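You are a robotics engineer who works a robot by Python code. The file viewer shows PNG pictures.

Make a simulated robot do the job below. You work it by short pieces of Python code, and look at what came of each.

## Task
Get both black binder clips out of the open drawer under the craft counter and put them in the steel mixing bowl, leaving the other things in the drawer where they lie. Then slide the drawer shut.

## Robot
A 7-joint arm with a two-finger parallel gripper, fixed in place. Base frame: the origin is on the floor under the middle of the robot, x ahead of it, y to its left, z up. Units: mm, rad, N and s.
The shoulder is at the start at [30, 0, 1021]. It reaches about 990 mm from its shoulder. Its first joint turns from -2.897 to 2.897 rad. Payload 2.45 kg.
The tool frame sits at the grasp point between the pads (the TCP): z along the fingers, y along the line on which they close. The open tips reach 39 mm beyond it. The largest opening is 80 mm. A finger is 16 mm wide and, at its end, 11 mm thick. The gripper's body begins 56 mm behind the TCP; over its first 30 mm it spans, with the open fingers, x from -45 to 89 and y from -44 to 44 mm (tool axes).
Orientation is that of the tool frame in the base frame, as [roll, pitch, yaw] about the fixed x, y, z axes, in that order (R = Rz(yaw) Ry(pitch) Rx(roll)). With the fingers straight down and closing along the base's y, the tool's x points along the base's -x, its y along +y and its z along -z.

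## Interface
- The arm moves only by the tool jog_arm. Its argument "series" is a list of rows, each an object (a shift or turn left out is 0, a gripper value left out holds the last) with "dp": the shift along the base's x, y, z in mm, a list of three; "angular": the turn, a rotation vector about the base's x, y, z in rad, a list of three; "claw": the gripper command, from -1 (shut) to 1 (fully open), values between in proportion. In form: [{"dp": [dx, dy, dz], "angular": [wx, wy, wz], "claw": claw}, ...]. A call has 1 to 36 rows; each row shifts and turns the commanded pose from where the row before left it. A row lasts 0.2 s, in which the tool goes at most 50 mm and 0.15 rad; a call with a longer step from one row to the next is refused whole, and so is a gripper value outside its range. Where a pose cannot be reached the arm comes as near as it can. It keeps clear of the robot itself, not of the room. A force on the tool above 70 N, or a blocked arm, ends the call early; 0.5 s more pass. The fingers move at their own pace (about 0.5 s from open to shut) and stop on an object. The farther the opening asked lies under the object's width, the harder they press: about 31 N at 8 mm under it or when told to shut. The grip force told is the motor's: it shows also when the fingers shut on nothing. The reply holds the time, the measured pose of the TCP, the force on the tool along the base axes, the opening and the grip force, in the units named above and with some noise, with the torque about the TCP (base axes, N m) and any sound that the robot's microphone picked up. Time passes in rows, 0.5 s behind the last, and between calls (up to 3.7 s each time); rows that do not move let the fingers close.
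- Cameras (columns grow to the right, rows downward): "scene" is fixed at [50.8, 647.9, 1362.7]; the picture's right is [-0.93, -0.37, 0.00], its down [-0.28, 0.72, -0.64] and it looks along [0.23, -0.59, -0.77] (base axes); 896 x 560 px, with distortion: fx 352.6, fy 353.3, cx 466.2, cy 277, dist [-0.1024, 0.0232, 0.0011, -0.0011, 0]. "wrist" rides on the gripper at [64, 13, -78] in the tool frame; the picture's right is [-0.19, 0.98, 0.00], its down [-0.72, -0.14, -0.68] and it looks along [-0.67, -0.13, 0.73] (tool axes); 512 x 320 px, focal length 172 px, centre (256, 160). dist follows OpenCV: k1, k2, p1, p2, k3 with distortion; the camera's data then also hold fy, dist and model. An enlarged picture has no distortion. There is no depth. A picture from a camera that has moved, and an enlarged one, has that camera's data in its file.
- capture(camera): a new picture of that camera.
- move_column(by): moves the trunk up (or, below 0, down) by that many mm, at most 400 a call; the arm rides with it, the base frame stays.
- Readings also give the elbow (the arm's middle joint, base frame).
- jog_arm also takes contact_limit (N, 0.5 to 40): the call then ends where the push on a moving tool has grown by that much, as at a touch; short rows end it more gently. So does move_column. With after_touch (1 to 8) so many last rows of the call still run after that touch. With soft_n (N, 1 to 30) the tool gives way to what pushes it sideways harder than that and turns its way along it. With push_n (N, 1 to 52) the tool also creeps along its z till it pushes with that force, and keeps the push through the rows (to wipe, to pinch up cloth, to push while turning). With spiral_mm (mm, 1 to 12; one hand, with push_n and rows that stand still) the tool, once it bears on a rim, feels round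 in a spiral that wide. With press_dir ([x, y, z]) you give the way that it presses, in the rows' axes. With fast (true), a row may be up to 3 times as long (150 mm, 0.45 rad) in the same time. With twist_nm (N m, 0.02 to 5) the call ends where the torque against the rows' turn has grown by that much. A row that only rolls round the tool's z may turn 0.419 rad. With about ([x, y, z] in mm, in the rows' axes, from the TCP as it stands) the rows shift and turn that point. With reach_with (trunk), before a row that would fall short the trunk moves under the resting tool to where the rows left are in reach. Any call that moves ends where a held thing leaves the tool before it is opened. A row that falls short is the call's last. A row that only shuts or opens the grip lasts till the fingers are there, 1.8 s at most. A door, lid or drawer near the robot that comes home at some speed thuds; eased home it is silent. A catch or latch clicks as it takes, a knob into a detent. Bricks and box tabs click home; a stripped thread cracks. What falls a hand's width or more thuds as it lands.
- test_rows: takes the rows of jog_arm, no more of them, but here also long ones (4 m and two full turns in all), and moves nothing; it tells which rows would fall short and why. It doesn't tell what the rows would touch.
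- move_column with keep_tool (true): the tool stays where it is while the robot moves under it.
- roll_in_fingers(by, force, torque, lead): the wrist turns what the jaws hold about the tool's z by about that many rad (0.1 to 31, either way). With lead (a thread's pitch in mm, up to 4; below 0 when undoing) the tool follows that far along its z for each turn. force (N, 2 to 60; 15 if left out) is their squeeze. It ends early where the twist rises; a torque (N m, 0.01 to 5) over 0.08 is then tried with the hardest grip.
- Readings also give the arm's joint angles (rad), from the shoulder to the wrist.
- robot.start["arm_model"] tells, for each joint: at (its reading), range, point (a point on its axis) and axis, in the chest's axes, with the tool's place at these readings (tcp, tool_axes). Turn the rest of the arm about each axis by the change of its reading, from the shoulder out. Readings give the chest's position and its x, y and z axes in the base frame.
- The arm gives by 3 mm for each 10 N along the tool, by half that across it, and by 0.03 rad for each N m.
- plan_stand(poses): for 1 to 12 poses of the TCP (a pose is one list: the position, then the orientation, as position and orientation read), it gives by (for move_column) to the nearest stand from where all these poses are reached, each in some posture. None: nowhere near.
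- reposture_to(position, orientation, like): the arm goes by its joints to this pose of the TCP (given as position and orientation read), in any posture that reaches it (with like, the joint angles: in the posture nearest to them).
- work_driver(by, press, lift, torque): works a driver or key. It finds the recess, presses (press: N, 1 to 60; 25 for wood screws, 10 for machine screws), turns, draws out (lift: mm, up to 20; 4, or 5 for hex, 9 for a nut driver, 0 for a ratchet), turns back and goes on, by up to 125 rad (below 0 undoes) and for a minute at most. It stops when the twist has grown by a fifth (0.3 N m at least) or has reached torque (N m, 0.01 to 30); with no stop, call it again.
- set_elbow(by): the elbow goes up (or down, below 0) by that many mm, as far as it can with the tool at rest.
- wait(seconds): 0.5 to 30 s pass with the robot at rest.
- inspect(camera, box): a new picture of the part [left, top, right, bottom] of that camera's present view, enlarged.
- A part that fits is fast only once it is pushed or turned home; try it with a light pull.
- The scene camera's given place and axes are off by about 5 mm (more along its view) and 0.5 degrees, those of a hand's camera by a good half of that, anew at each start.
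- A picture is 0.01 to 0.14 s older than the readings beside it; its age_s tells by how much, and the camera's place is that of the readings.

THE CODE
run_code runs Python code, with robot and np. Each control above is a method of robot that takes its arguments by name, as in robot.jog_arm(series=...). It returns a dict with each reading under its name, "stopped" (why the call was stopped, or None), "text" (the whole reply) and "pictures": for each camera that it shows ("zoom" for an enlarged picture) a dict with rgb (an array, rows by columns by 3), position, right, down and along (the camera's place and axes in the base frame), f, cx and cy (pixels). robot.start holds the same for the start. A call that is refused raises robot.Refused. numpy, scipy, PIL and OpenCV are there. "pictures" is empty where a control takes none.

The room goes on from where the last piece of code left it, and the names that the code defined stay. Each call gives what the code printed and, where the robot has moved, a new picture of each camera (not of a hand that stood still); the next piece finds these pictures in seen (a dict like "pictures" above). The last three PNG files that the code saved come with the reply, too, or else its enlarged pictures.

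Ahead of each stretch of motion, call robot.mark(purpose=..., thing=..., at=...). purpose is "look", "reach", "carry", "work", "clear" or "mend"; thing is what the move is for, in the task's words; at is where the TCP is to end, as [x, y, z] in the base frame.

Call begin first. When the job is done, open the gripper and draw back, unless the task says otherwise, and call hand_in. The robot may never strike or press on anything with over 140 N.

Request:
begin()

```text
The code runs in /workdir/runs/start0.
time: 0.0
position: [569.4, -158.5, 1142.5]
orientation: [3.14, -0.001, -3.141]
force: [-0.1, 0.2, 0.2]
moment: [0.03, 0.05, 0.0]
opening: 80.1
finger_force: 0.2
joint angles: [0.307, 0.38, 0.028, 1.395, -0.01, 1.367, -0.278]
elbow: [209.1, -54.8, 1385.8]
trunk travel left (down, up): [-50.0, 490.0]
chest position: [0.2, -0.2, 1022.7]
chest axes: [[1.0, -0.0002, -0.0003], [0.0002, 1.0, 0.0], [0.0003, 0.0, 1.0]]
at 0 s; pictures: scene, wrist
```

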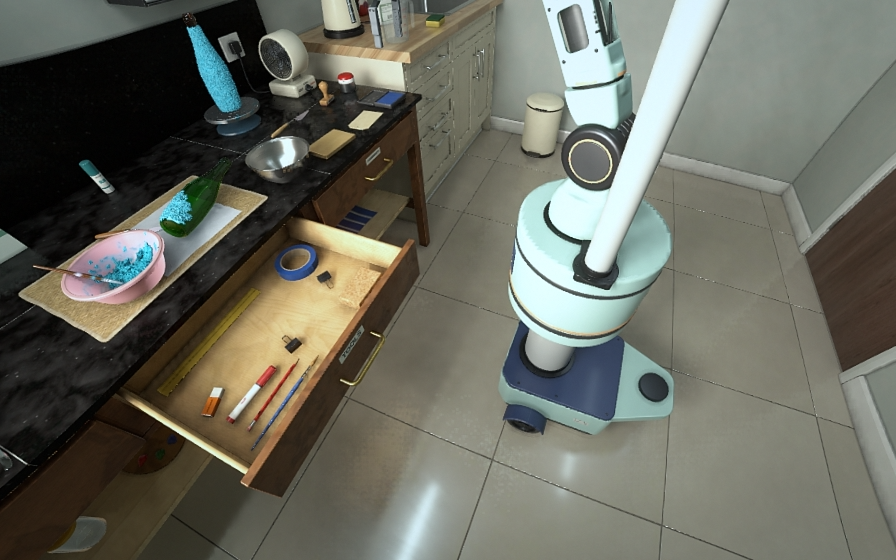

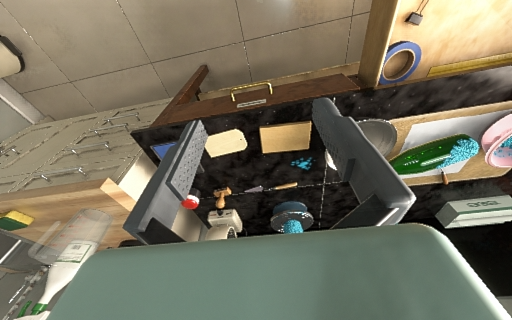

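```python
import cv2, json
from PIL import Image
s=robot.start
print({k:v for k,v in s.items() if k not in('pictures','text')})
for c,p in s['pictures'].items(): print(c,{k:v for k,v in p.items() if k!='rgb'})
z1=robot.inspect(camera='scene',box=[100,190,440,510])
z2=robot.inspect(camera='scene',box=[260,230,400,370])
z3=robot.inspect(camera='scene',box=[215,100,365,220])
for z in (z1,z2,z3):
    p=z['pictures']['zoom']; print(p['rgb'].shape,{k:v for k,v in p.items() if k!='rgb'})
```

```text
{'stopped': None, 'time': 0.0, 'position': [569.4, -158.5, 1142.5], 'orientation': [3.14, -0.001, -3.141], 'force': [-0.1, 0.2, 0.2], 'moment': [0.03, 0.05, 0.0], 'opening': 80.1, 'finger_force': 0.2, 'joint angles': [0.307, 0.38, 0.028, 1.395, -0.01, 1.367, -0.278], 'elbow': [209.1, -54.8, 1385.8], 'trunk travel left (down, up)': [-50.0, 490.0], 'chest position': [0.2, -0.2, 1022.7], 'chest axes': [[1.0, -0.0002, -0.0003], [0.0002, 1.0, 0.0], [0.0003, 0.0, 1.0]], 'arm_model': {'at': [0.30631, 0.38118, 0.02793, 1.39399, -0.01065, 1.36659, -0.27803], 'range': [[-2.86234, 2.86234], [-1.46608, 2.05949], [-2.56563, 2.56563], [0.03491, 2.56563], [-2.86234, 2.86234], [-2.00713, 2.00713], [-3.00197, 3.00197]], 'point': [[29.7, 0.0, -172.8], [29.7, 0.0, 0.3], [72.8, -13.6, 113.3], [208.7, -55.5, 362.1], [329.1, -90.3, 376.6], [568.9, -158.8, 325.0], [568.9, -158.8, 255.0]], 'axis': [[0.0003, 0.0, -1.0], [0.3016, 0.9534, 0.0001], [0.3544, -0.1122, 0.9284], [0.2767, 0.9609, 0.0105], [0.9416, -0.2689, -0.2025], [0.2747, 0.9615, 0.0001], [0.0003, 0.0, -1.0]], 'slides': [False, False, False, False, False, False, False], 'tcp': [568.9, -158.8, 121.4], 'tool_axes': [[-1.0, 0.0003, -0.0003], [0.0003, 1.0, 0.0], [0.0003, 0.0, -1.0]]}}
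scene {'position': array([  50.8,  647.9, 1362.7]), 'right': array([-0.9306, -0.3659,  0.    ]), 'down': array([-0.2814,  0.7157, -0.6392]), 'along': array([ 0.2339, -0.5949, -0.769 ]), 'f': 352.6, 'cx': 466.2, 'cy': 277.0, 'fy': 353.3, 'dist': array([-0.1024,  0.0232,  0.0011, -0.0011,  0.    ]), 'model': 'radial', 'age_s': 0.022}
wrist {'position': array([ 506.9, -146. , 1221.3]), 'right': array([ 1.947e-01,  9.809e-01, -1.000e-04]), 'down': array([ 0.7182, -0.1425,  0.681 ]), 'along': array([ 0.668 , -0.1327, -0.7323]), 'f': 172.5, 'cx': 256.0, 'cy': 160.0, 'age_s': 0.028}
(563, 896, 3) {'position': array([  50.8,  647.9, 1362.7]), 'right': array([-0.9306, -0.3659,  0.    ]), 'down': array([-0.2814,  0.7157, -0.6392]), 'along': array([ 0.2339, -0.5949, -0.769 ]), 'f': 557.9, 'cx': 792.2, 'cy': 152.7, 'age_s': 0.022}
(563, 896, 3) {'position': array([  50.8,  647.9, 1362.7]), 'right': array([-0.9306, -0.3659,  0.    ]), 'down': array([-0.2814,  0.7157, -0.6392]), 'along': array([ 0.2339, -0.5949, -0.769 ]), 'f': 1368.2, 'cx': 992.7, 'cy': 189.1, 'age_s': 0.022}
(563, 896, 3) {'position': array([  50.8,  647.9, 1362.7]), 'right': array([-0.9306, -0.3659,  0.    ]), 'down': array([-0.2814,  0.7157, -0.6392]), 'along': array([ 0.2339, -0.5949, -0.769 ]), 'f': 1492.8, 'cx': 1236.2, 'cy': 806.9, 'age_s': 0.022}
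at 0 s; pictures: 002_zoom.png, 003_zoom.png, 004_zoom.png
```

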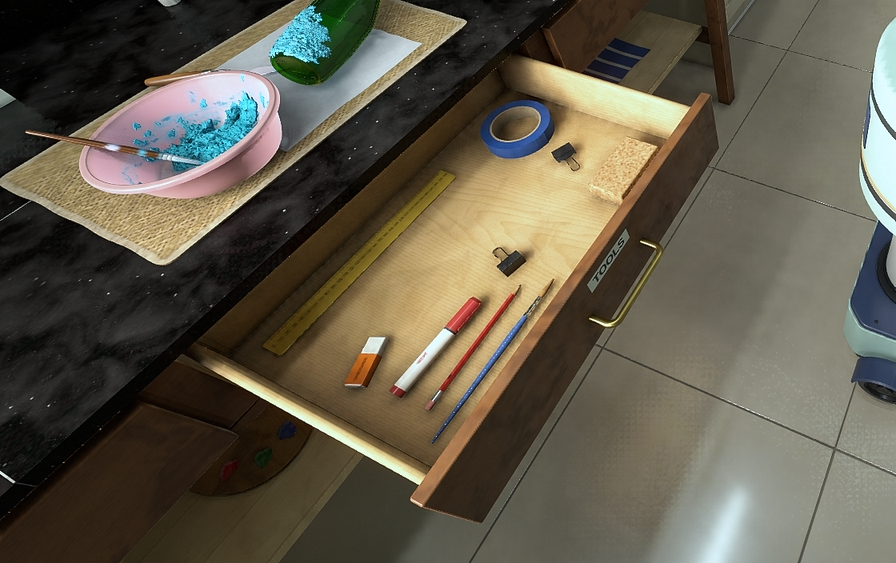

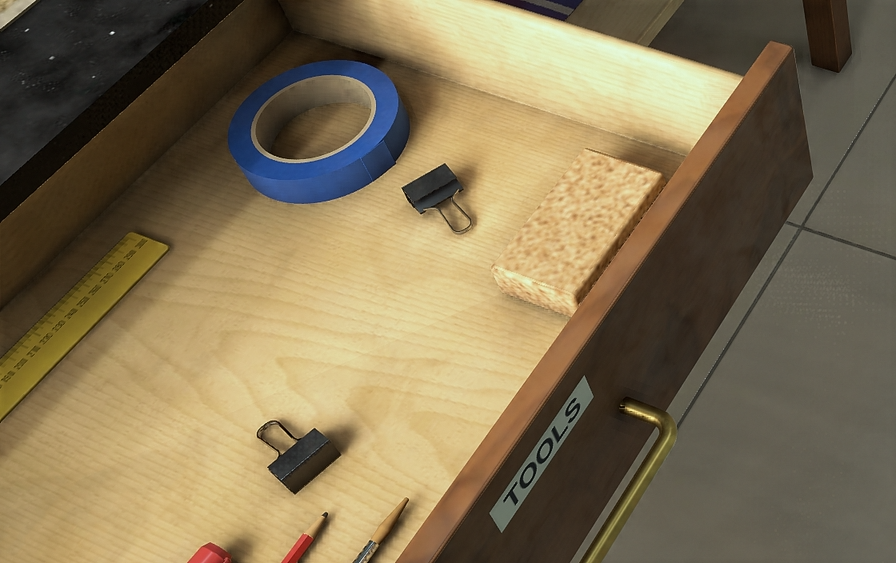

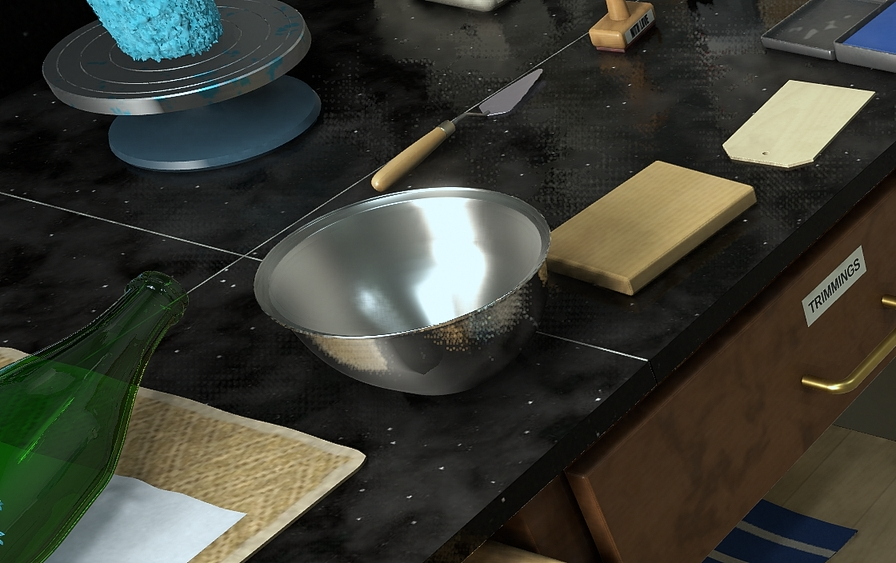

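```python
S0=s['pictures']['scene']; W0=s['pictures']['wrist']
Z1,Z2,Z3=[z['pictures']['zoom'] for z in (z1,z2,z3)]
def ray(p,u,v):
    if 'dist' in p:
        K=np.array([[p['f'],0,p['cx']],[0,p.get('fy',p['f']),p['cy']],[0,0,1]])
        x,y=cv2.undistortPointsIter(np.array([[[u,v]]],float),K,np.array(p['dist']),None,None,(3,100,1e-9))[0,0]
    else:
        x=(u-p['cx'])/p['f'];y=(v-p['cy'])/p['f']
    d=x*np.array(p['right'])+y*np.array(p['down'])+np.array(p['along'])
    return np.array(p['position'],float),d/np.linalg.norm(d)
def onz(p,u,v,z):
    o,d=ray(p,u,v);return o+d*(z-o[2])/d[2]
def tri(*obs):
    A=np.zeros((3,3));b=np.zeros(3);R=[ray(*o) for o in obs]
    for o,d in R:
        M=np.eye(3)-np.outer(d,d);A+=M;b+=M@o
    X=np.linalg.solve(A,b)
    return X.round(1),[round(float(np.linalg.norm(np.cross(X-o,d))),1) for o,d in R]
def proj(p,X):
    d=np.array(X,float)-p['position'];x=d@p['right']/(d@p['along']);y=d@p['down']/(d@p['along'])
    if 'dist' in p:
        k1,k2,p1,p2,k3=p['dist'];r2=x*x+y*y;k=1+k1*r2+k2*r2*r2
        x,y=x*k+2*p1*x*y+p2*(r2+2*x*x),y*k+p1*(r2+2*y*y)+2*p2*x*y
    return np.array([p['cx']+p['f']*x,p['cy']+p.get('fy',p['f'])*y])
w1=robot.inspect(camera='wrist',box=[340,0,512,108])['pictures']['zoom']
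w2=robot.inspect(camera='wrist',box=[190,60,420,204])['pictures']['zoom']
print(w1['rgb'].shape)
```

```text
(320, 512, 3)
at 0 s; pictures: 005_zoom.png, 006_zoom.png
```

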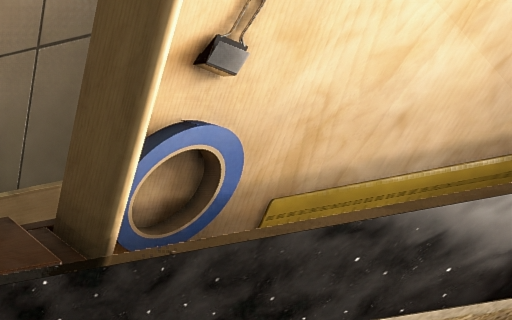

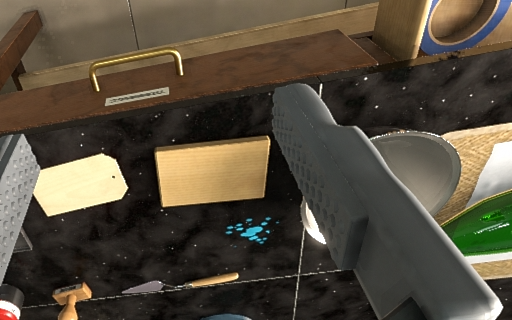

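```python
print('ruler',tri((Z2,168,246),(w1,273,199)))
print('clipA top',tri((Z2,430,181),(w1,228,56)))
print('tape ctr',tri((Z2,313,118),(w1,177,192)))
print('board',tri((Z3,755,188),(w2,155,148)),tri((Z3,632,279),(w2,269,137)),tri((Z3,660,161),(w2,161,207)))
print('taghole',tri((Z3,765,154),(w2,114,177)))
print('knife',tri((Z3,377,184),(w2,238,276)),tri((Z3,541,70),(w2,122,291)))
print('seam edge',tri((Z3,648,360),(w2,321,84)))
print('seam cross',tri((Z3,247,256),(w2,299,273)))
a=robot.inspect(camera='scene',box=[305,262,345,292])['pictures']['zoom']
b=robot.inspect(camera='scene',box=[272,328,312,358])['pictures']['zoom']
c=robot.inspect(camera='wrist',box=[392,0,440,30])['pictures']['zoom']
ZA,ZB,WA=a,b,c
```

```text
ruler (array([753.4, 340. , 651.7]), [2.0, 2.0])
clipA top (array([617.7, 238.7, 664.3]), [2.3, 2.3])
tape ctr (array([718.4, 226.7, 674.5]), [2.2, 2.2])
board (array([ 753.2, -185.9,  819.8]), [1.2, 1.2]) (array([762.8, -51.5, 820.8]), [2.3, 2.3]) (array([ 844. , -195.2,  820.2]), [3.6, 3.6])
taghole (array([ 790.2, -248.3,  809.9]), [3.1, 3.1])
knife (array([1019.5,  -96.1,  817.3]), [2.8, 2.8]) (array([1028.6, -294.5,  813.9]), [1.2, 1.2])
seam edge (array([714.7,   6.6, 806.3]), [3.1, 3.1])
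seam cross (array([1045.5,    5.9,  808.3]), [1.1, 1.1])
at 0 s; pictures: 007_zoom.png, 008_zoom.png, 009_zoom.png
```

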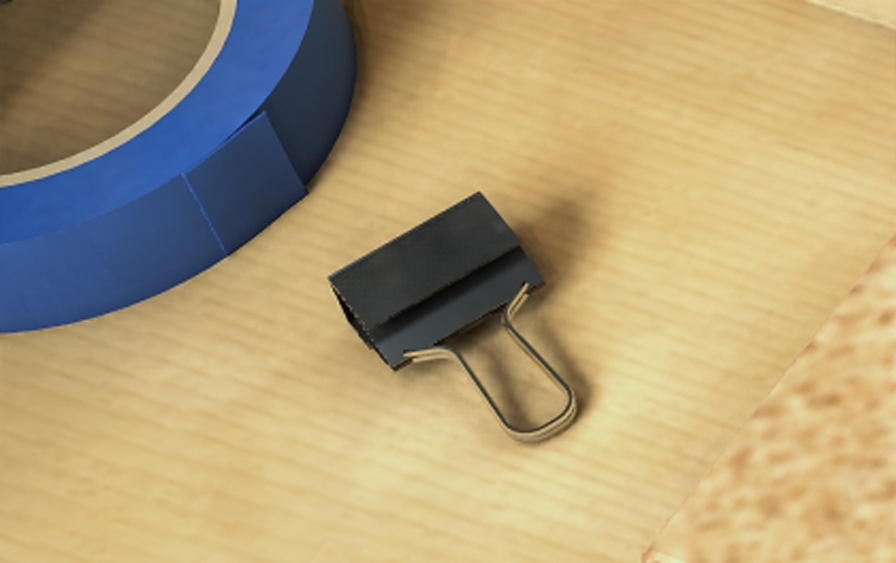

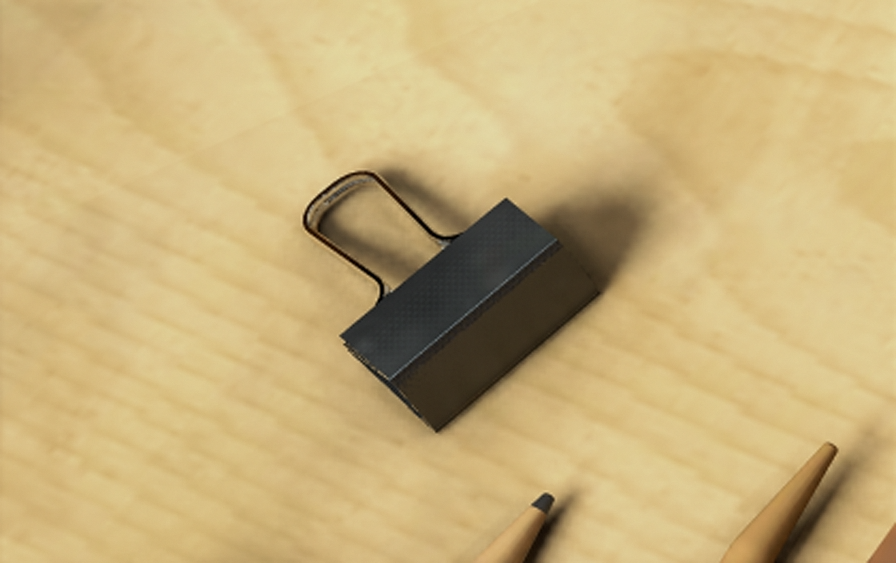

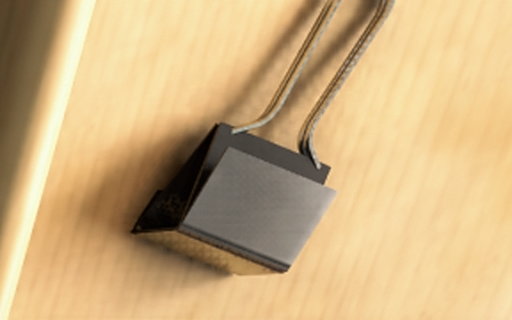

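```python
np.set_printoptions(precision=1,suppress=True)
print('A top back -y',tri((ZA,479,192),(WA,179,228)))
print('A top back +y',tri((ZA,329,277),(WA,289,267)))
print('A top front -y',tri((ZA,521,246),(WA,229,147)))
print('A top front +y',tri((ZA,370,331),(WA,337,191)))
print('A lip -y',tri((ZA,545,283),(WA,220,123)))
print('A lip +y',tri((ZA,393,369),(WA,330,167)))
zf=650
print('A handle end',onz(ZA,548,428,zf+7))
print('B bottom back',onz(ZB,437,432,zf),onz(ZB,600,293,zf))
for h in (14,16,18,20):
  print('B top back',h,onz(ZB,392,379,zf+h),onz(ZB,558,240,zf+h))
print('B top front',onz(ZB,340,336,zf+15),onz(ZB,506,198,zf+15))
print('B handle end',onz(ZB,335,187,zf+7))
print('pencil tip',onz(ZB,548,497,zf+4),'brush tip',onz(ZB,832,446,zf+4),'marker',onz(Z1,475,300,zf+10))
print('sponge',[onz(Z2,*q,zf+22) for q in [(585,149),(664,174),(576,293),(494,265)]], onz(Z2,494,288,zf))
print('tape',[onz(Z2,*q,zf+24) for q in [(398,110),(372,155),(330,177)]])
for z in (750,760,770,780,790):
  print(z,'front top',[onz(Z1,*q,z) for q in [(701,93),(711,95),(424,505),(411,499)]])
print('counter edge',[onz(Z3,*q,807) for q in [(648,360),(896,146)]], [onz(Z1,*q,807) for q in [(20,483),(200,322),(500,50)]])
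```

```text
A top back -y (array([618.8, 222.1, 664.4]), [3.0, 3.0])
A top back +y (array([632. , 250.5, 664.8]), [2.9, 2.9])
A top front -y (array([605.3, 229.2, 661.9]), [3.2, 3.2])
A top front +y (array([619. , 257.2, 662.1]), [3.1, 3.1])
A lip -y (array([601.6, 230.7, 654.1]), [3.2, 3.2])
A lip +y (array([615.3, 259.1, 654.5]), [3.1, 3.1])
A handle end [574.3 261.2 657. ]
B bottom back [555.6 453.7 650. ] [547.4 423.2 650. ]
B top back 14 [558.7 452.6 664. ] [550.3 422.2 664. ]
B top back 16 [557.2 453.1 666. ] [548.9 422.8 666. ]
B top back 18 [555.8 453.7 668. ] [547.5 423.5 668. ]
B top back 20 [554.3 454.2 670. ] [546.  424.1 670. ]
B top front [570.9 449.7 665. ] [562.7 419.3 665. ]
B handle end [596.6 425.4 657. ]
pencil tip [528.6 457.5 654. ] brush tip [491.7 433.4 654. ] marker [566.9 499.6 660. ]
sponge [array([529. , 181.3, 672. ]), array([468.3, 181.2, 672. ]), array([469.8, 285.4, 672. ]), array([529.5, 285.7, 672. ])] [534.1 289.6 650. ]
tape [array([666.7, 198.9, 674. ]), array([657.2, 239.3, 674. ]), array([670.7, 265.4, 674. ])]
750 front top [array([414.7, 113. , 750. ]), array([398.1, 111.2, 750. ]), array([401.1, 699.4, 750. ]), array([416.1, 700.1, 750. ])]
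760 front top [array([408.8, 121.7, 760. ]), array([392.5, 120. , 760. ]), array([395.4, 698.5, 760. ]), array([410.2, 699.3, 760. ])]
770 front top [array([402.8, 130.4, 770. ]), array([386.8, 128.8, 770. ]), array([389.6, 697.7, 770. ]), array([404.2, 698.4, 770. ])]
780 front top [array([396.9, 139.2, 780. ]), array([381.1, 137.5, 780. ]), array([383.9, 696.9, 780. ]), array([398.2, 697.6, 780. ])]
790 front top [array([391. , 147.9, 790. ]), array([375.4, 146.3, 790. ]), array([378.2, 696. , 790. ]), array([392.3, 696.7, 790. ])]
counter edge [array([709.6,   8.2, 807. ]), array([ 703.2, -299.3,  807. ])] [array([707.2, 810.3, 807. ]), array([706.5, 654.1, 807. ]), array([710.4, 191.4, 807. ])]
at 0 s; pictures: none, as the robot has not moved
```

```python
ZH=robot.inspect(camera='scene',box=[300,310,420,400])['pictures']['zoom']
ZN=robot.inspect(camera='scene',box=[60,370,320,520])['pictures']['zoom']
ZF=robot.inspect(camera='scene',box=[270,140,440,300])['pictures']['zoom']
```

```text
at 0 s; pictures: 010_zoom.png, 011_zoom.png, 012_zoom.png
```

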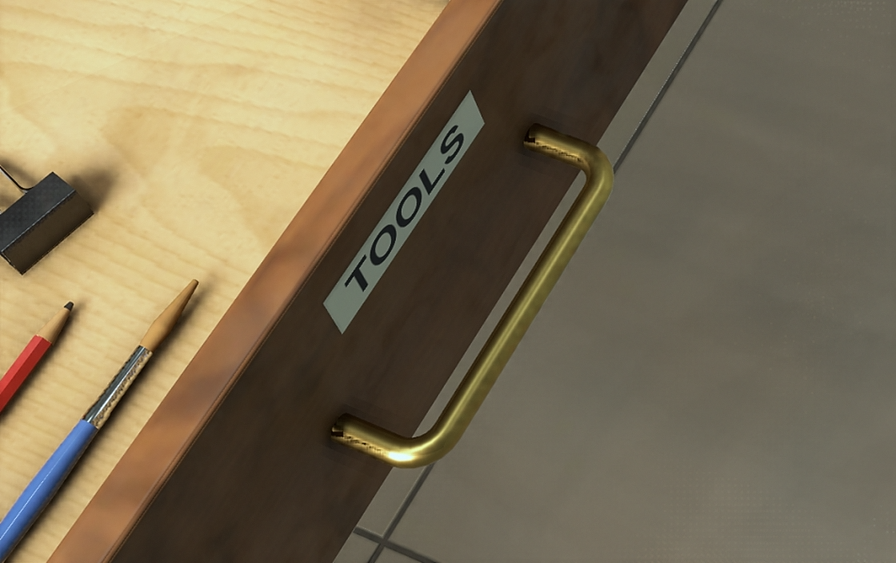

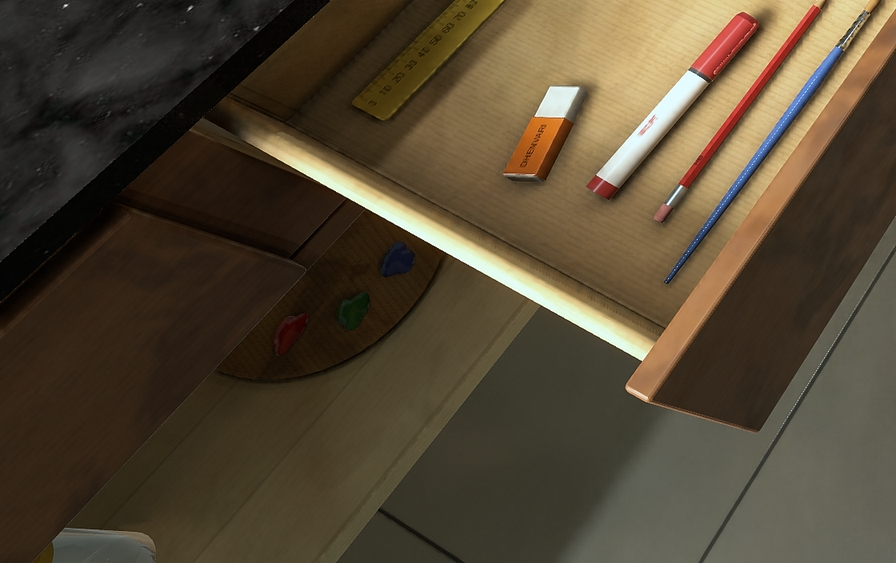

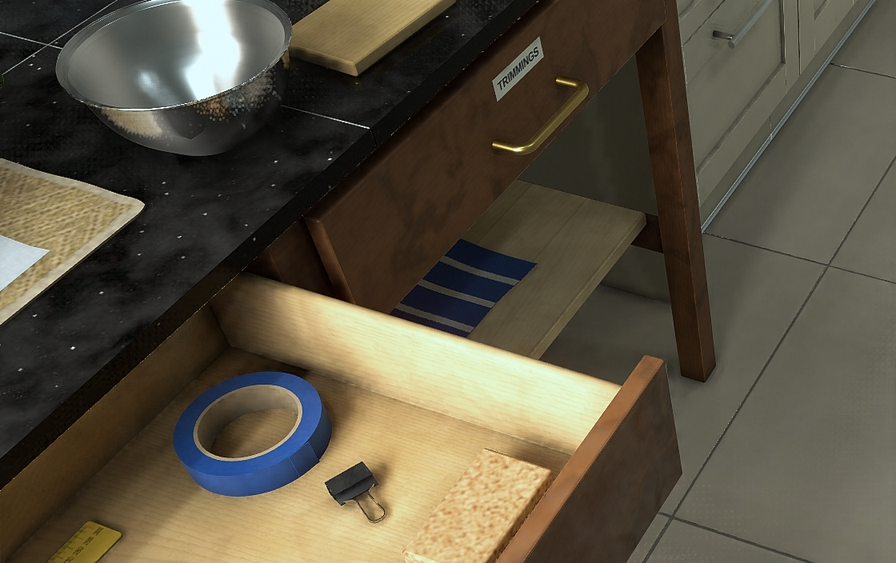

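```python
print('nb roots',tri((ZF,495,146),(w2,181,74)),tri((ZF,559,82),(w2,97,90)))
print('nb bar',tri((ZF,524,150),(w2,175,53)),tri((ZF,583,90),(w2,94,66)))
print('nb label',tri((ZF,497,101),(w2,168,87)),tri((ZF,540,37),(w2,105,106)))
def onx(p,u,v,x):
    o,d=ray(p,u,v);return o+d*(x-o[0])/d[0]
def ony(p,u,v,y):
    o,d=ray(p,u,v);return o+d*(y-o[1])/d[1]
for z in (765,770,775,780):
    print(z,'nb top corner',onz(ZF,317,221,z),onz(ZF,306,219,z),'nb2',onz(ZN,120,203,z))
for z in (690,700,710,720):
    print(z,'handle roots',onz(ZH,532,137,z),onz(ZH,339,427,z),'bar',onz(ZH,600,180,z),onz(ZH,445,440,z))
for z in (740,750,760,770):
    print(z,'side -y',onz(ZF,245,273,z),onz(ZF,620,386,z),'| wrist',onz(w1,112,250,z),onz(w1,178,0,z),'side +y',onz(ZN,240,130,z),onz(ZN,645,355,z))
print('floor edge', onz(ZF,235,345,650),onz(ZF,480,430,650),onz(ZN,500,250,650))
# bowl rim
pts=[(255,288),(265,256),(300,223),(360,198),(440,187),(500,193),(540,213),(551,240),(535,278),(480,316),(400,337),(330,337),(280,322)]
for z in (860,870,880,890,900):
    P=np.array([onz(Z3,*q,z)[:2] for q in pts]);A=np.c_[2*P,np.ones(len(P))];sol=np.linalg.lstsq(A,(P**2).sum(1),rcond=None)[0]
    r=np.sqrt(sol[2]+sol[0]**2+sol[1]**2)
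    Q=np.array([onz(w2,*q,z)[:2] for q in [(375,137),(410,131),(445,138),(461,160),(452,200),(437,220),(302,210),(312,235)]])
    print(z,sol[:2],round(r,1),np.linalg.norm(P-sol[:2],axis=1).std().round(1),np.linalg.norm(Q-sol[:2],axis=1))
```

```text
nb roots (array([ 720. , -142.7,  692.1]), [3.6, 3.6]) (array([ 719.9, -263.5,  691. ]), [3.7, 3.7])
nb bar (array([ 690.4, -146.8,  692.3]), [3.7, 3.7]) (array([ 686.9, -257.3,  692.7]), [2.6, 2.6])
nb label (array([ 719.1, -161.8,  729.6]), [2.8, 2.8]) (array([ 718.7, -246.3,  750.1]), [3.5, 3.5])
765 nb top corner [721.1  83.6 765. ] [730.9  84.7 765. ] nb2 [733. 734. 765.]
770 nb top corner [715.5  88.3 770. ] [725.2  89.4 770. ] nb2 [727.3 733.3 770. ]
775 nb top corner [709.9  93.  775. ] [719.5  94.1 775. ] nb2 [721.6 732.5 775. ]
780 nb top corner [704.3  97.7 780. ] [713.8  98.8 780. ] nb2 [715.9 731.8 780. ]
690 handle roots [391.  351.7 690. ] [392.4 471.1 690. ] bar [358.9 358.2 690. ] [357.2 462.  690. ]
700 handle roots [385.9 356.1 700. ] [387.3 473.7 700. ] bar [354.3 362.5 700. ] [352.6 464.8 700. ]
710 handle roots [380.9 360.6 710. ] [382.2 476.3 710. ] bar [349.7 366.8 710. ] [348.1 467.6 710. ]
720 handle roots [375.8 365.  720. ] [377.2 478.9 720. ] bar [345.1 371.1 720. ] [343.5 470.3 720. ]
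740 side -y [761.2 135.8 740. ] [422.7 138.  740. ] | wrist [735.5 142.4 740. ] [564.6 141.2 740. ] side +y [739.  684.2 740. ] [424.5 686.5 740. ]
750 side -y [749.8 144.  750. ] [416.8 146.2 750. ] | wrist [730.8 136.4 750. ] [563.4 135.3 750. ] side +y [727.9 683.6 750. ] [418.5 685.9 750. ]
760 side -y [738.4 152.2 760. ] [410.8 154.4 760. ] | wrist [726.  130.4 760. ] [562.2 129.3 760. ] side +y [716.8 683.  760. ] [412.5 685.3 760. ]
770 side -y [726.9 160.4 770. ] [404.8 162.6 770. ] | wrist [721.3 124.4 770. ] [561.  123.3 770. ] side +y [705.8 682.4 770. ] [406.5 684.7 770. ]
floor edge [809.1 142.  650. ] [558.4 149.9 650. ] [608.9 680.7 650. ]
860 [855.9  32. ] 90.2 2.5 [ 95.7 108.5 121.2 127.3 130.  130.8  49.5  56.7]
870 [839.9  44.2] 88.4 2.5 [ 84.9  92.2 100.8 105.4 110.5 114.3  65.4  71. ]
880 [823.8  56.5] 86.6 2.4 [77.6 78.  80.9 83.6 92.  99.6 81.8 86.4]
890 [807.8  68.7] 84.8 2.4 [ 75.1  67.3  62.2  61.8  75.1  87.5  98.4 102.3]
900 [791.8  81. ] 83.0 2.3 [ 77.7  62.   46.   39.9  61.1  79.4 115.1 118.5]
at 0 s; pictures: none, as the robot has not moved
```

```python
from scipy.spatial.transform import Rotation as Rot
from scipy.interpolate import CubicSpline, PchipInterpolator
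R0=np.diag([-1.,1,-1])
def Rdown(yaw_deg,tilt_deg=0):
    return Rot.from_euler('z',yaw_deg,degrees=True)*Rot.from_euler('y',-tilt_deg,degrees=True)*Rot.from_matrix(R0)
def bez(ctrl,n=400):
    from math import comb
    C=np.array(ctrl,float);k=len(C)-1;t=np.linspace(0,1,n)[:,None]
    return sum(comb(k,i)*t**i*(1-t)**(k-i)*C[i] for i in range(k+1))
def prof(n,ramp=0.3):
    t=(np.arange(n)+.5)/n
    v=np.minimum(1,np.minimum(t,1-t)/ramp);v=np.sin(v*np.pi/2)**1.0
    return np.r_[0,np.cumsum(v)/v.sum()]
def mkrows(path,Ra,Rb,n,c0=None,c1=None,rot=(0,1),cl=(0,1),ramp=0.3):
    L=np.r_[0,np.cumsum(np.linalg.norm(np.diff(path,axis=0),axis=1))];u=prof(n,ramp)
    P=np.stack([np.interp(u*L[-1],L,path[:,i]) for i in range(3)],1)
    rv=(Rb*Ra.inv()).as_rotvec()
    def win(w):
        a=np.clip((u-w[0])/(w[1]-w[0]),0,1);return a
    ur=win(rot);uc=win(cl);rows=[]
    for i in range(n):
        r={'dp':[float(x) for x in P[i+1]-P[i]],'angular':[float(x) for x in rv*(ur[i+1]-ur[i])]}
        if c1 is not None: r['claw']=float(c0+(c1-c0)*uc[i+1])
        rows.append(r)
    print('len',round(L[-1]),'max step',round(max(np.linalg.norm(r['dp']) for r in rows),1),'max turn',round(max(np.linalg.norm(r['angular']) for r in rows),3))
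    return rows,P
def state(r): return np.array(r['position'],float),Rot.from_euler('xyz',r['orientation'])
def show(r): print(r['text'])
p,Rc=state(s)
tgt=np.array([615,242,775.])
rows,P=mkrows(bez([p,[590,60,1090],[615,242,980],tgt]),Rc,Rdown(-25),18,1,0.35,rot=(0,.85),cl=(.2,.8))
print(P)
t=robot.test_rows(series=rows);print(t['text'])
```

```text
len 592 max step 42.0 max turn 0.036
[[ 569.4 -158.5 1142.5]
 [ 570.  -152.6 1141.1]
 [ 571.6 -135.5 1136.7]
 [ 574.2 -108.7 1129.3]
 [ 577.7  -74.7 1118.8]
 [ 581.6  -36.7 1105.3]
 [ 585.8    1.9 1089.3]
 [ 590.    39.4 1071. ]
 [ 594.2   75.7 1050.3]
 [ 598.3  110.1 1026.6]
 [ 602.2  142.2  999.8]
 [ 605.8  171.1  969.7]
 [ 608.9  196.   936.1]
 [ 611.5  216.1  899.3]
 [ 613.4  230.1  861.3]
 [ 614.4  237.9  826.5]
 [ 614.9  241.2  798.8]
 [ 615.   241.9  781.1]
 [ 615.   242.   775. ]]
every row is in reach
at 0 s; pictures: scene, wrist
```

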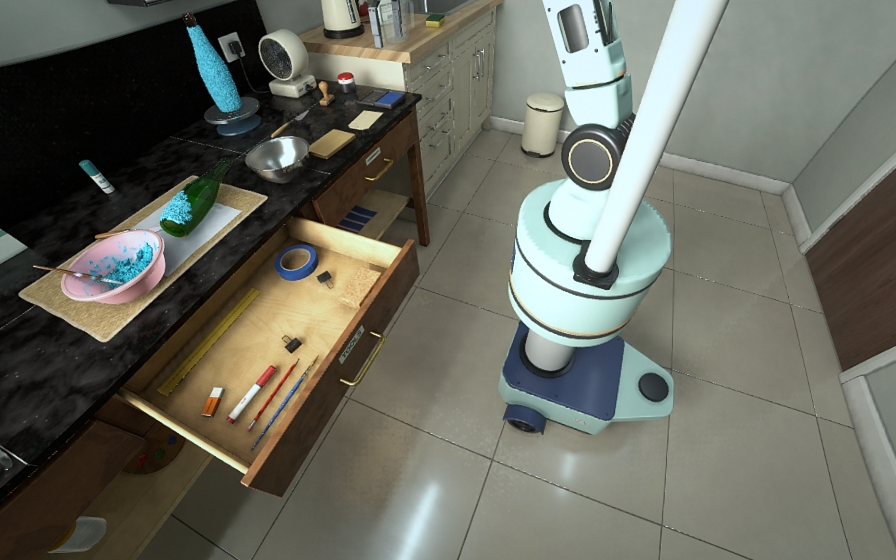

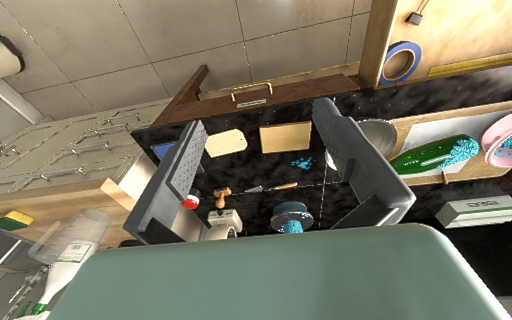

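```python
robot.mark(purpose='reach',thing='black binder clip (by the tape)',at=[615,242,692])
r=robot.jog_arm(series=rows);show(r)
WA2=robot.inspect(camera='wrist',box=[150,20,370,200])['pictures']['zoom']
SA2=robot.inspect(camera='scene',box=[240,170,400,300])['pictures']['zoom']
Image.fromarray(WA2['rgb']).resize((1024,640),Image.LANCZOS).save('wa2.png');Image.fromarray(SA2['rgb']).save('sa2.png')
```

```text
time: 4.7
position: [614.4, 241.7, 773.8]
orientation: [-3.137, -0.003, 2.706]
force: [0.2, -0.1, 0.4]
moment: [-0.01, 0.02, -0.01]
opening: 53.8
finger_force: 0.2
joint angles: [-0.372, 0.942, 0.031, 1.456, -0.038, 0.749, 0.855]
elbow: [357.2, 127.1, 1228.3]
joints allow a turn about the tool's z of: [2.793, -4.538]
trunk travel left (down, up): [-50.0, 490.0]
chest position: [0.3, -0.1, 1022.7]
chest axes: [[1.0, -0.0002, -0.0003], [0.0002, 1.0, -0.0001], [0.0003, 0.0001, 1.0]]
at 5 s; pictures: scene, wrist, wa2.png, sa2.png
```

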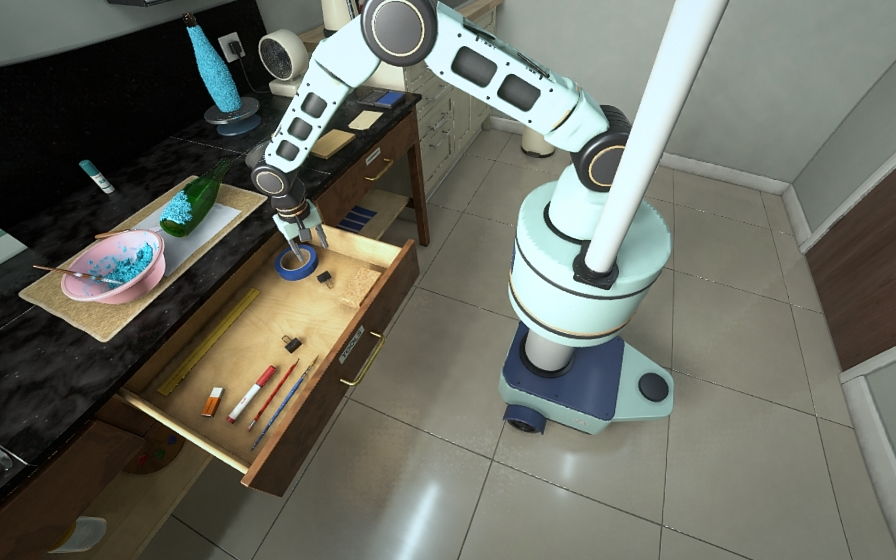

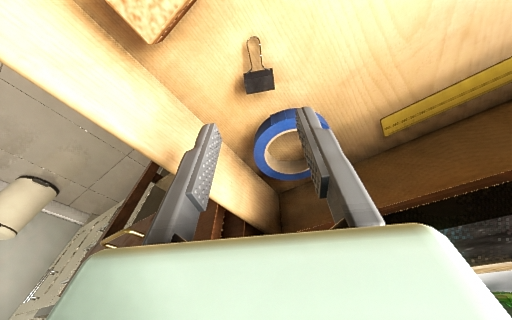

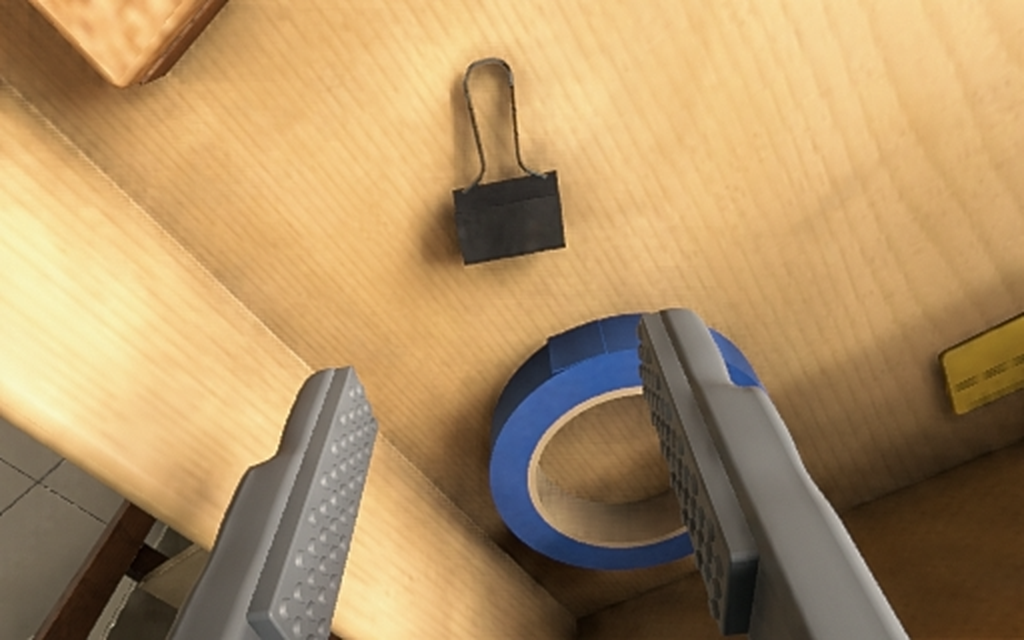

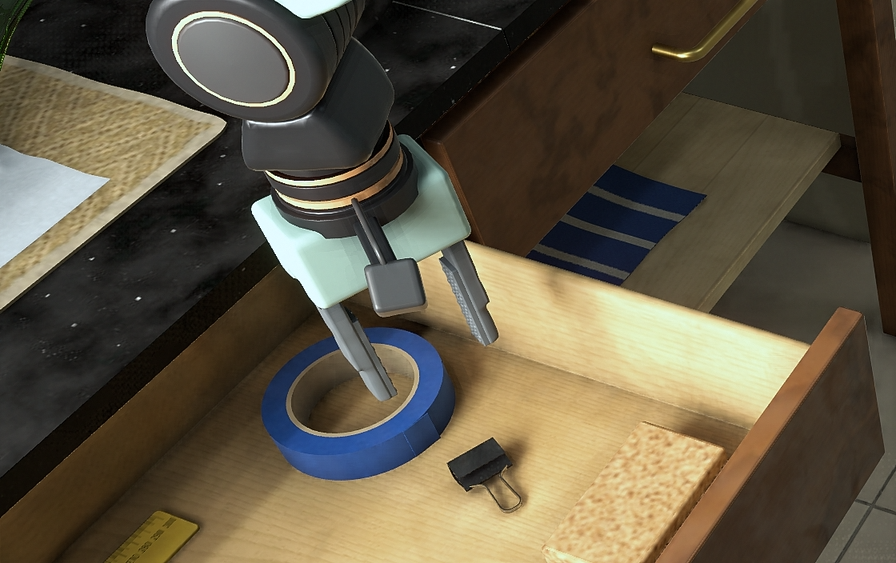

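```python
p,Rc=state(r)
def tool(X): return Rc.inv().apply(np.array(X)-p).round(1)
h=lambda u,v:(WA2,u/2-.25,v/2-.25)
for nm,w,a in [('top back -y',(464,265),(479,192)),('top back +y',(566,246),(329,277)),('lip -y',(453,191),(545,283)),('lip +y',(556,170),(393,369)),('handle',(487,60),(548,428))]:
    X,e=tri(h(*w),(ZA,*a));print(nm,X,e,tool(X))
print('2 wrist views',tri(h(464,265),(WA,179,228)),tri(h(566,246),(WA,289,267)),tri(h(453,191),(WA,220,123)),tri(h(556,170),(WA,330,167)))
print('ruler',tri(h(938,354),(Z2,168,246)),tri(h(938,354),(w1,273,199)))
for w,a in [((352,367),(487,346)),((641,316),(398,394))]:
    X,e=tri(h(*w),(SA2,*a));print('tip',X,e,tool(X))
for y in (-26.9,26.9):
  for x in (8,-8):
    X=p+Rc.apply([x,y,39]);print(x,y,proj(WA2,X)*2,proj(SA2,X))
```

```text
top back -y [615.6 224.6 665.4] [2.4, 2.4] [ -8.6 -14.5 108.4]
top back +y [627.4 254.  668.7] [2.6, 2.6] [ -6.9  17.1 105. ]
lip -y [599.  232.6 654.2] [2.6, 2.6] [  9.8 -14.2 119.7]
lip +y [611.4 261.7 657.1] [2.4, 2.4] [ 10.8  17.4 116.7]
handle [579.1 260.6 652.3] [2.4, 2.4] [ 39.6   2.8 121.6]
2 wrist views (array([620.1, 225.6, 661.4]), [2.0, 2.0]) (array([633.9, 254.9, 660.7]), [1.6, 1.6]) (array([602.8, 234.2, 651.6]), [2.0, 2.0]) (array([616.7, 263.1, 651.2]), [2.1, 2.1])
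ruler (array([745.3, 342.1, 656.5]), [0.4, 0.4]) (array([757.5, 346.7, 644.3]), [1.2, 1.2])
tip [597.1 214.5 743.6] [2.6, 2.6] [  4.1 -31.8  30.4]
tip [613.2 270.6 755.6] [2.3, 2.3] [13.2 25.8 18.1]
8 -26.9 [363.9 332.3] [484.9 367.3]
-8 -26.9 [387.5 394.8] [471.6 353.3]
8 26.9 [618.9 285. ] [400.9 414.3]
-8 26.9 [623.4 354.6] [387.9 399.5]
at 5 s; pictures: none, as the robot has not moved
```

```python
p0,R00=state(s)
for y in (-40,40):
  for z in (25,30,35,39):
    print(y,z,proj(W0,p0+R00.apply([8,y,z])))
SF=robot.inspect(camera='scene',box=[285,220,340,272])['pictures']['zoom']
WF=robot.inspect(camera='wrist',box=[180,95,340,195])['pictures']['zoom']
def draw(pic,name,k=1,p=p,Rc=Rc,half=26.9):
    im=cv2.resize(pic['rgb'],None,fx=k,fy=k,interpolation=cv2.INTER_CUBIC).copy()
    for y in (-half,half):
      for x in (-8,8):
        for z,col in ((0,(255,0,0)),(20,(0,255,0)),(30,(255,255,0)),(39,(255,0,255))):
            q=(proj(pic,p+Rc.apply([x,y,z]))+.5)*k-.5;cv2.circle(im,(int(q[0]),int(q[1])),3,col,-1)
    Image.fromarray(im).save(name)
draw(SF,'sf.png');draw(WF,'wf.png',2);draw(W0,'w0.png',2,p0,R00,40)
```

```text
-40 25 [197.  125.2]
-40 30 [198.8 121.4]
-40 35 [200.4 117.9]
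-40 39 [201.7 115.2]
40 25 [315.7 103.7]
40 30 [313.8 100.3]
40 35 [312.   97.1]
40 39 [310.6  94.7]
at 5 s; pictures: sf.png, wf.png, w0.png
```

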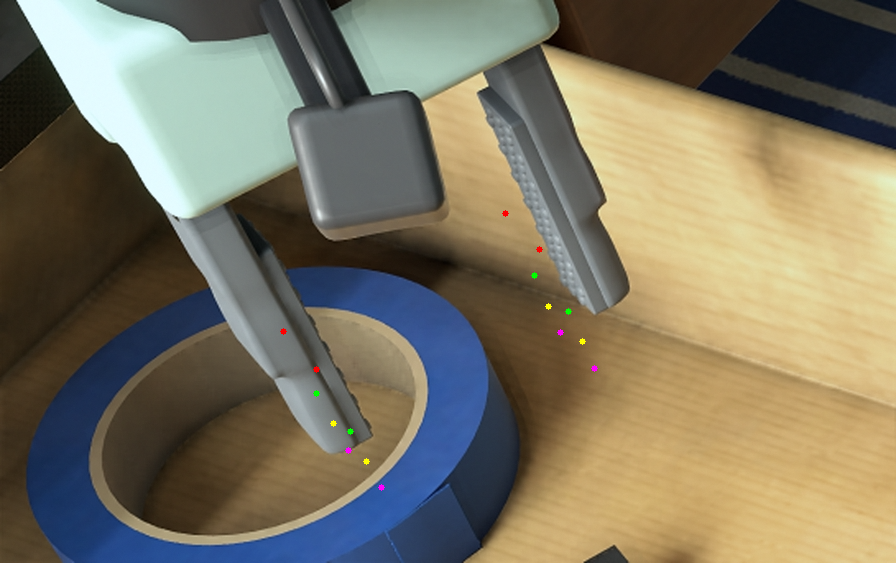

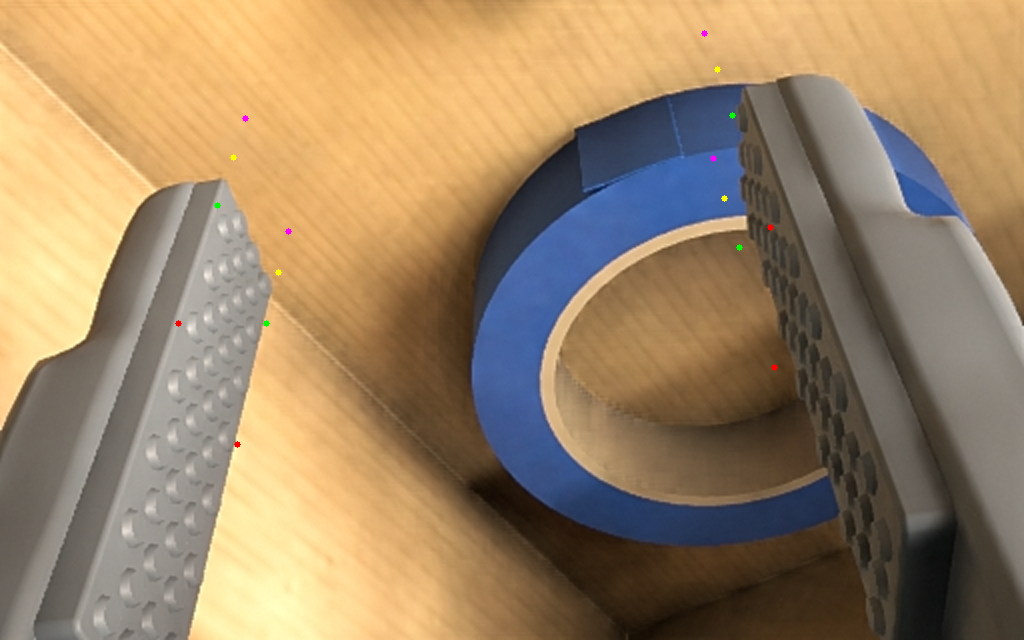

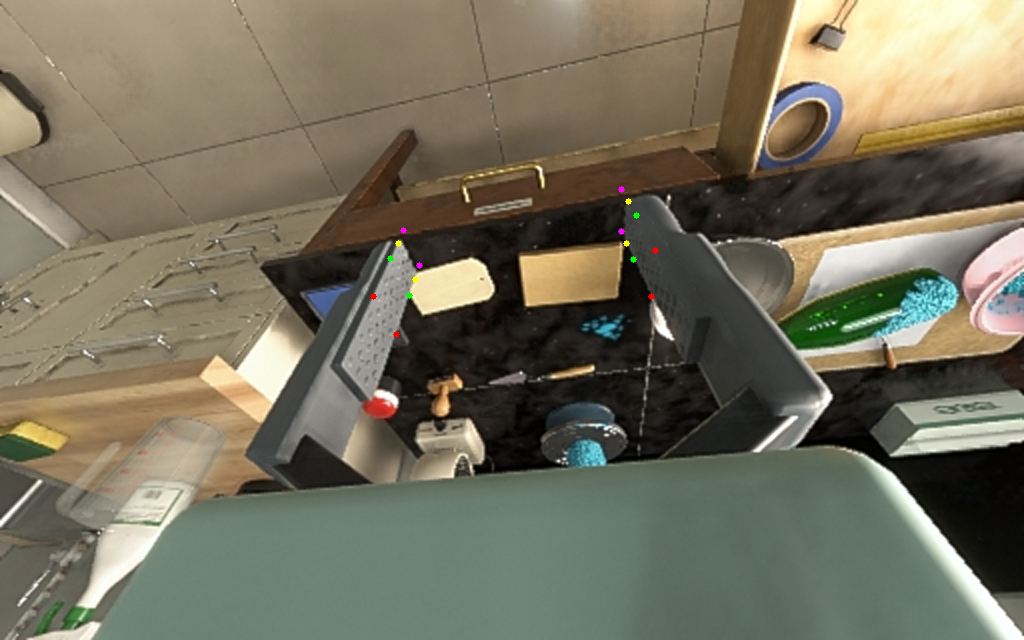

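```python
def intool(pic,u,v,p,Rc,ax,val):
    o,d=ray(pic,u,v);o=Rc.inv().apply(o-p);d=Rc.inv().apply(d);return o+d*(val-o[ax])/d[ax]
im=cv2.resize(W0['rgb'][85:225,115:425],None,fx=4,fy=4,interpolation=cv2.INTER_CUBIC);Image.fromarray((255*(im/255.)**.7).astype('uint8')).save('w0big.png')
for nm,q,y in [('-y tip near',(223,179),-26.9),('-y tip far',(272,287),-26.9),('-y rear near',(77,625),-26.9),('+y tip near',(745,86),26.9),('+y rear near',(908,517),26.9)]:
    print(nm,intool(WF,q[0]/2-.25,q[1]/2-.25,p,Rc,1,y),intool(WF,q[0]/2-.25,q[1]/2-.25,p,Rc,0,8 if 'near' in nm else -8))
for nm,q,y in [('-y tip near',(402,240),-40),('-y rear near',(343,366),-40),('-y rear far',(365,402),-40)]:
    print(nm,intool(W0,q[0]/2-.25,q[1]/2-.25,p0,R00,1,y),intool(W0,q[0]/2-.25,q[1]/2-.25,p0,R00,0,8 if 'near' in nm else -8))
for nm,q,y in [('+y tip near',(274,92),40),('+y rear near',(352,238),40),('+y rear far',(337,270),40)]:
    print(nm,intool(w2,*q,p0,R00,1,y),intool(w2,*q,p0,R00,0,8 if 'near' in nm else -8))
```

```text
-y tip near [  8.5 -26.9  24.6] [  8.  -27.2  25.5]
-y tip far [ -7.3 -26.9  26.1] [ -8.  -27.3  27.1]
-y rear near [  8.1 -26.9 -34. ] [  8.  -27.  -33.9]
+y tip near [15.6 26.9 11.1] [ 8.  29.  25.5]
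+y rear near [ 16.3  26.9 -40.5] [  8.   29.3 -33.6]
-y tip near [  6.9 -40.   34.1] [  8. -39.  32.]
-y rear near [  7.2 -40.  -25.6] [  8.  -39.3 -26.3]
-y rear far [ -5.1 -40.  -27.6] [ -8.  -42.2 -25.4]
+y tip near [ 6.5 40.  31.7] [ 8.  39.2 28.7]
+y rear near [  5.4  40.  -28.6] [  8.   38.8 -30.8]
+y rear far [ -7.4  40.  -25.7] [ -8.   40.2 -25.3]
at 5 s; pictures: w0big.png
```

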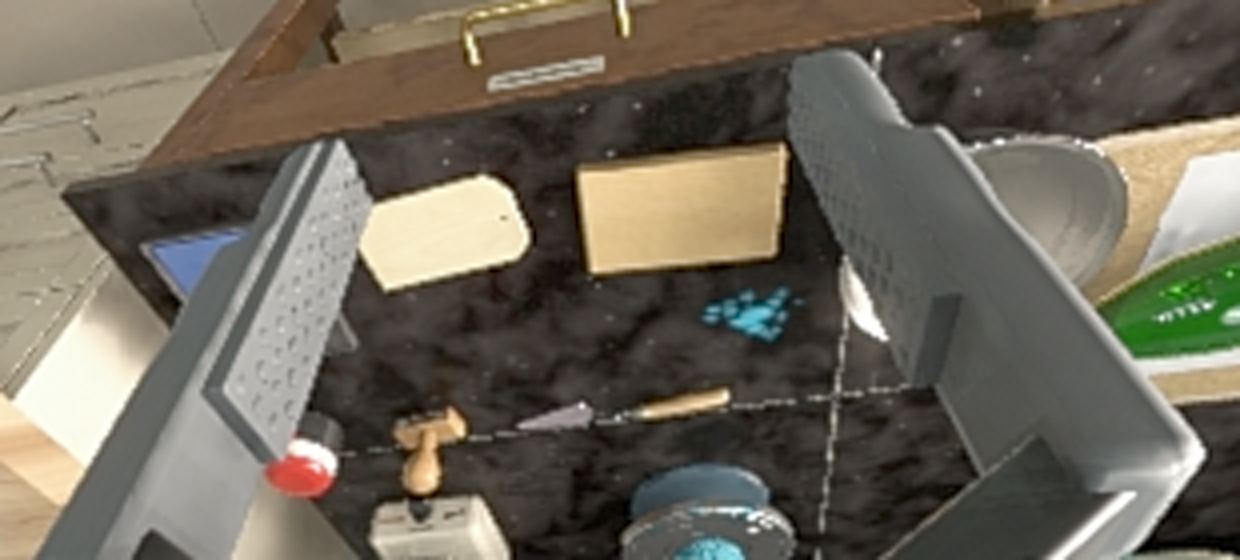

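```python
for zt in (662,665,668):
    a=onz(*h(464,265),zt);b=onz(*h(566,246),zt);c=onz(*h(453,191),zt-11);d=onz(*h(556,170),zt-11)
    print(zt,tool(a),tool(b),tool(c),tool(d),np.linalg.norm(b-a).round(1),np.linalg.norm(d-c).round(1),np.degrees(np.arctan2((b-a)[1],(b-a)[0])).round(1),np.degrees(np.arctan2((d-c)[1],(d-c)[0])).round(1),(a+b+c+d)/4)
```

```text
662 [-10.2 -12.5 111.8] [-10.4  19.8 111.7] [  8.6 -12.1 122.9] [  8.4  19.9 122.7] 32.3 32.0 64.6 64.6 [616.3 244.4 656.5]
665 [ -9.  -12.1 108.8] [ -9.3  19.7 108.7] [  9.5 -11.7 119.9] [  9.2  19.8 119.7] 31.8 31.5 64.6 64.6 [615.4 245.  659.5]
668 [ -7.9 -11.7 105.8] [ -8.1  19.6 105.7] [ 10.3 -11.3 116.9] [ 10.1  19.7 116.7] 31.3 31.0 64.6 64.6 [614.6 245.5 662.5]
at 5 s; pictures: none, as the robot has not moved
```

```python
p,Rc=state(r)
rows,P=mkrows(bez([p,[616.5,243.3,740],[616.5,243.3,699]]),Rc,Rdown(-25.4),5,0.35,0.1,cl=(0,.5))
r=robot.jog_arm(series=rows);show(r)
WA3=robot.inspect(camera='wrist',box=[190,85,330,185])['pictures']['zoom']
SA3=robot.inspect(camera='scene',box=[295,245,355,295])['pictures']['zoom']
Image.fromarray(WA3['rgb']).resize((1024,640),Image.LANCZOS).save('wa3.png');Image.fromarray(SA3['rgb']).save('sa3.png')
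```

```text
len 75 max step 18.7 max turn 0.002
time: 6.1
position: [617.5, 243.6, 700.9]
orientation: [3.141, 0.002, 2.696]
force: [0.2, 0.4, -0.4]
moment: [0.01, -0.01, 0.02]
opening: 43.4
finger_force: 0.1
joint angles: [-0.379, 1.08, 0.023, 1.41, -0.035, 0.651, 0.862]
elbow: [378.6, 142.3, 1179.5]
joints allow a turn about the tool's z of: [2.793, -4.538]
trunk travel left (down, up): [-50.0, 490.0]
chest position: [0.2, -0.1, 1022.7]
chest axes: [[1.0, -0.0002, -0.0003], [0.0002, 1.0, -0.0001], [0.0003, 0.0001, 1.0]]
at 6 s; pictures: scene, wrist, wa3.png, sa3.png
```

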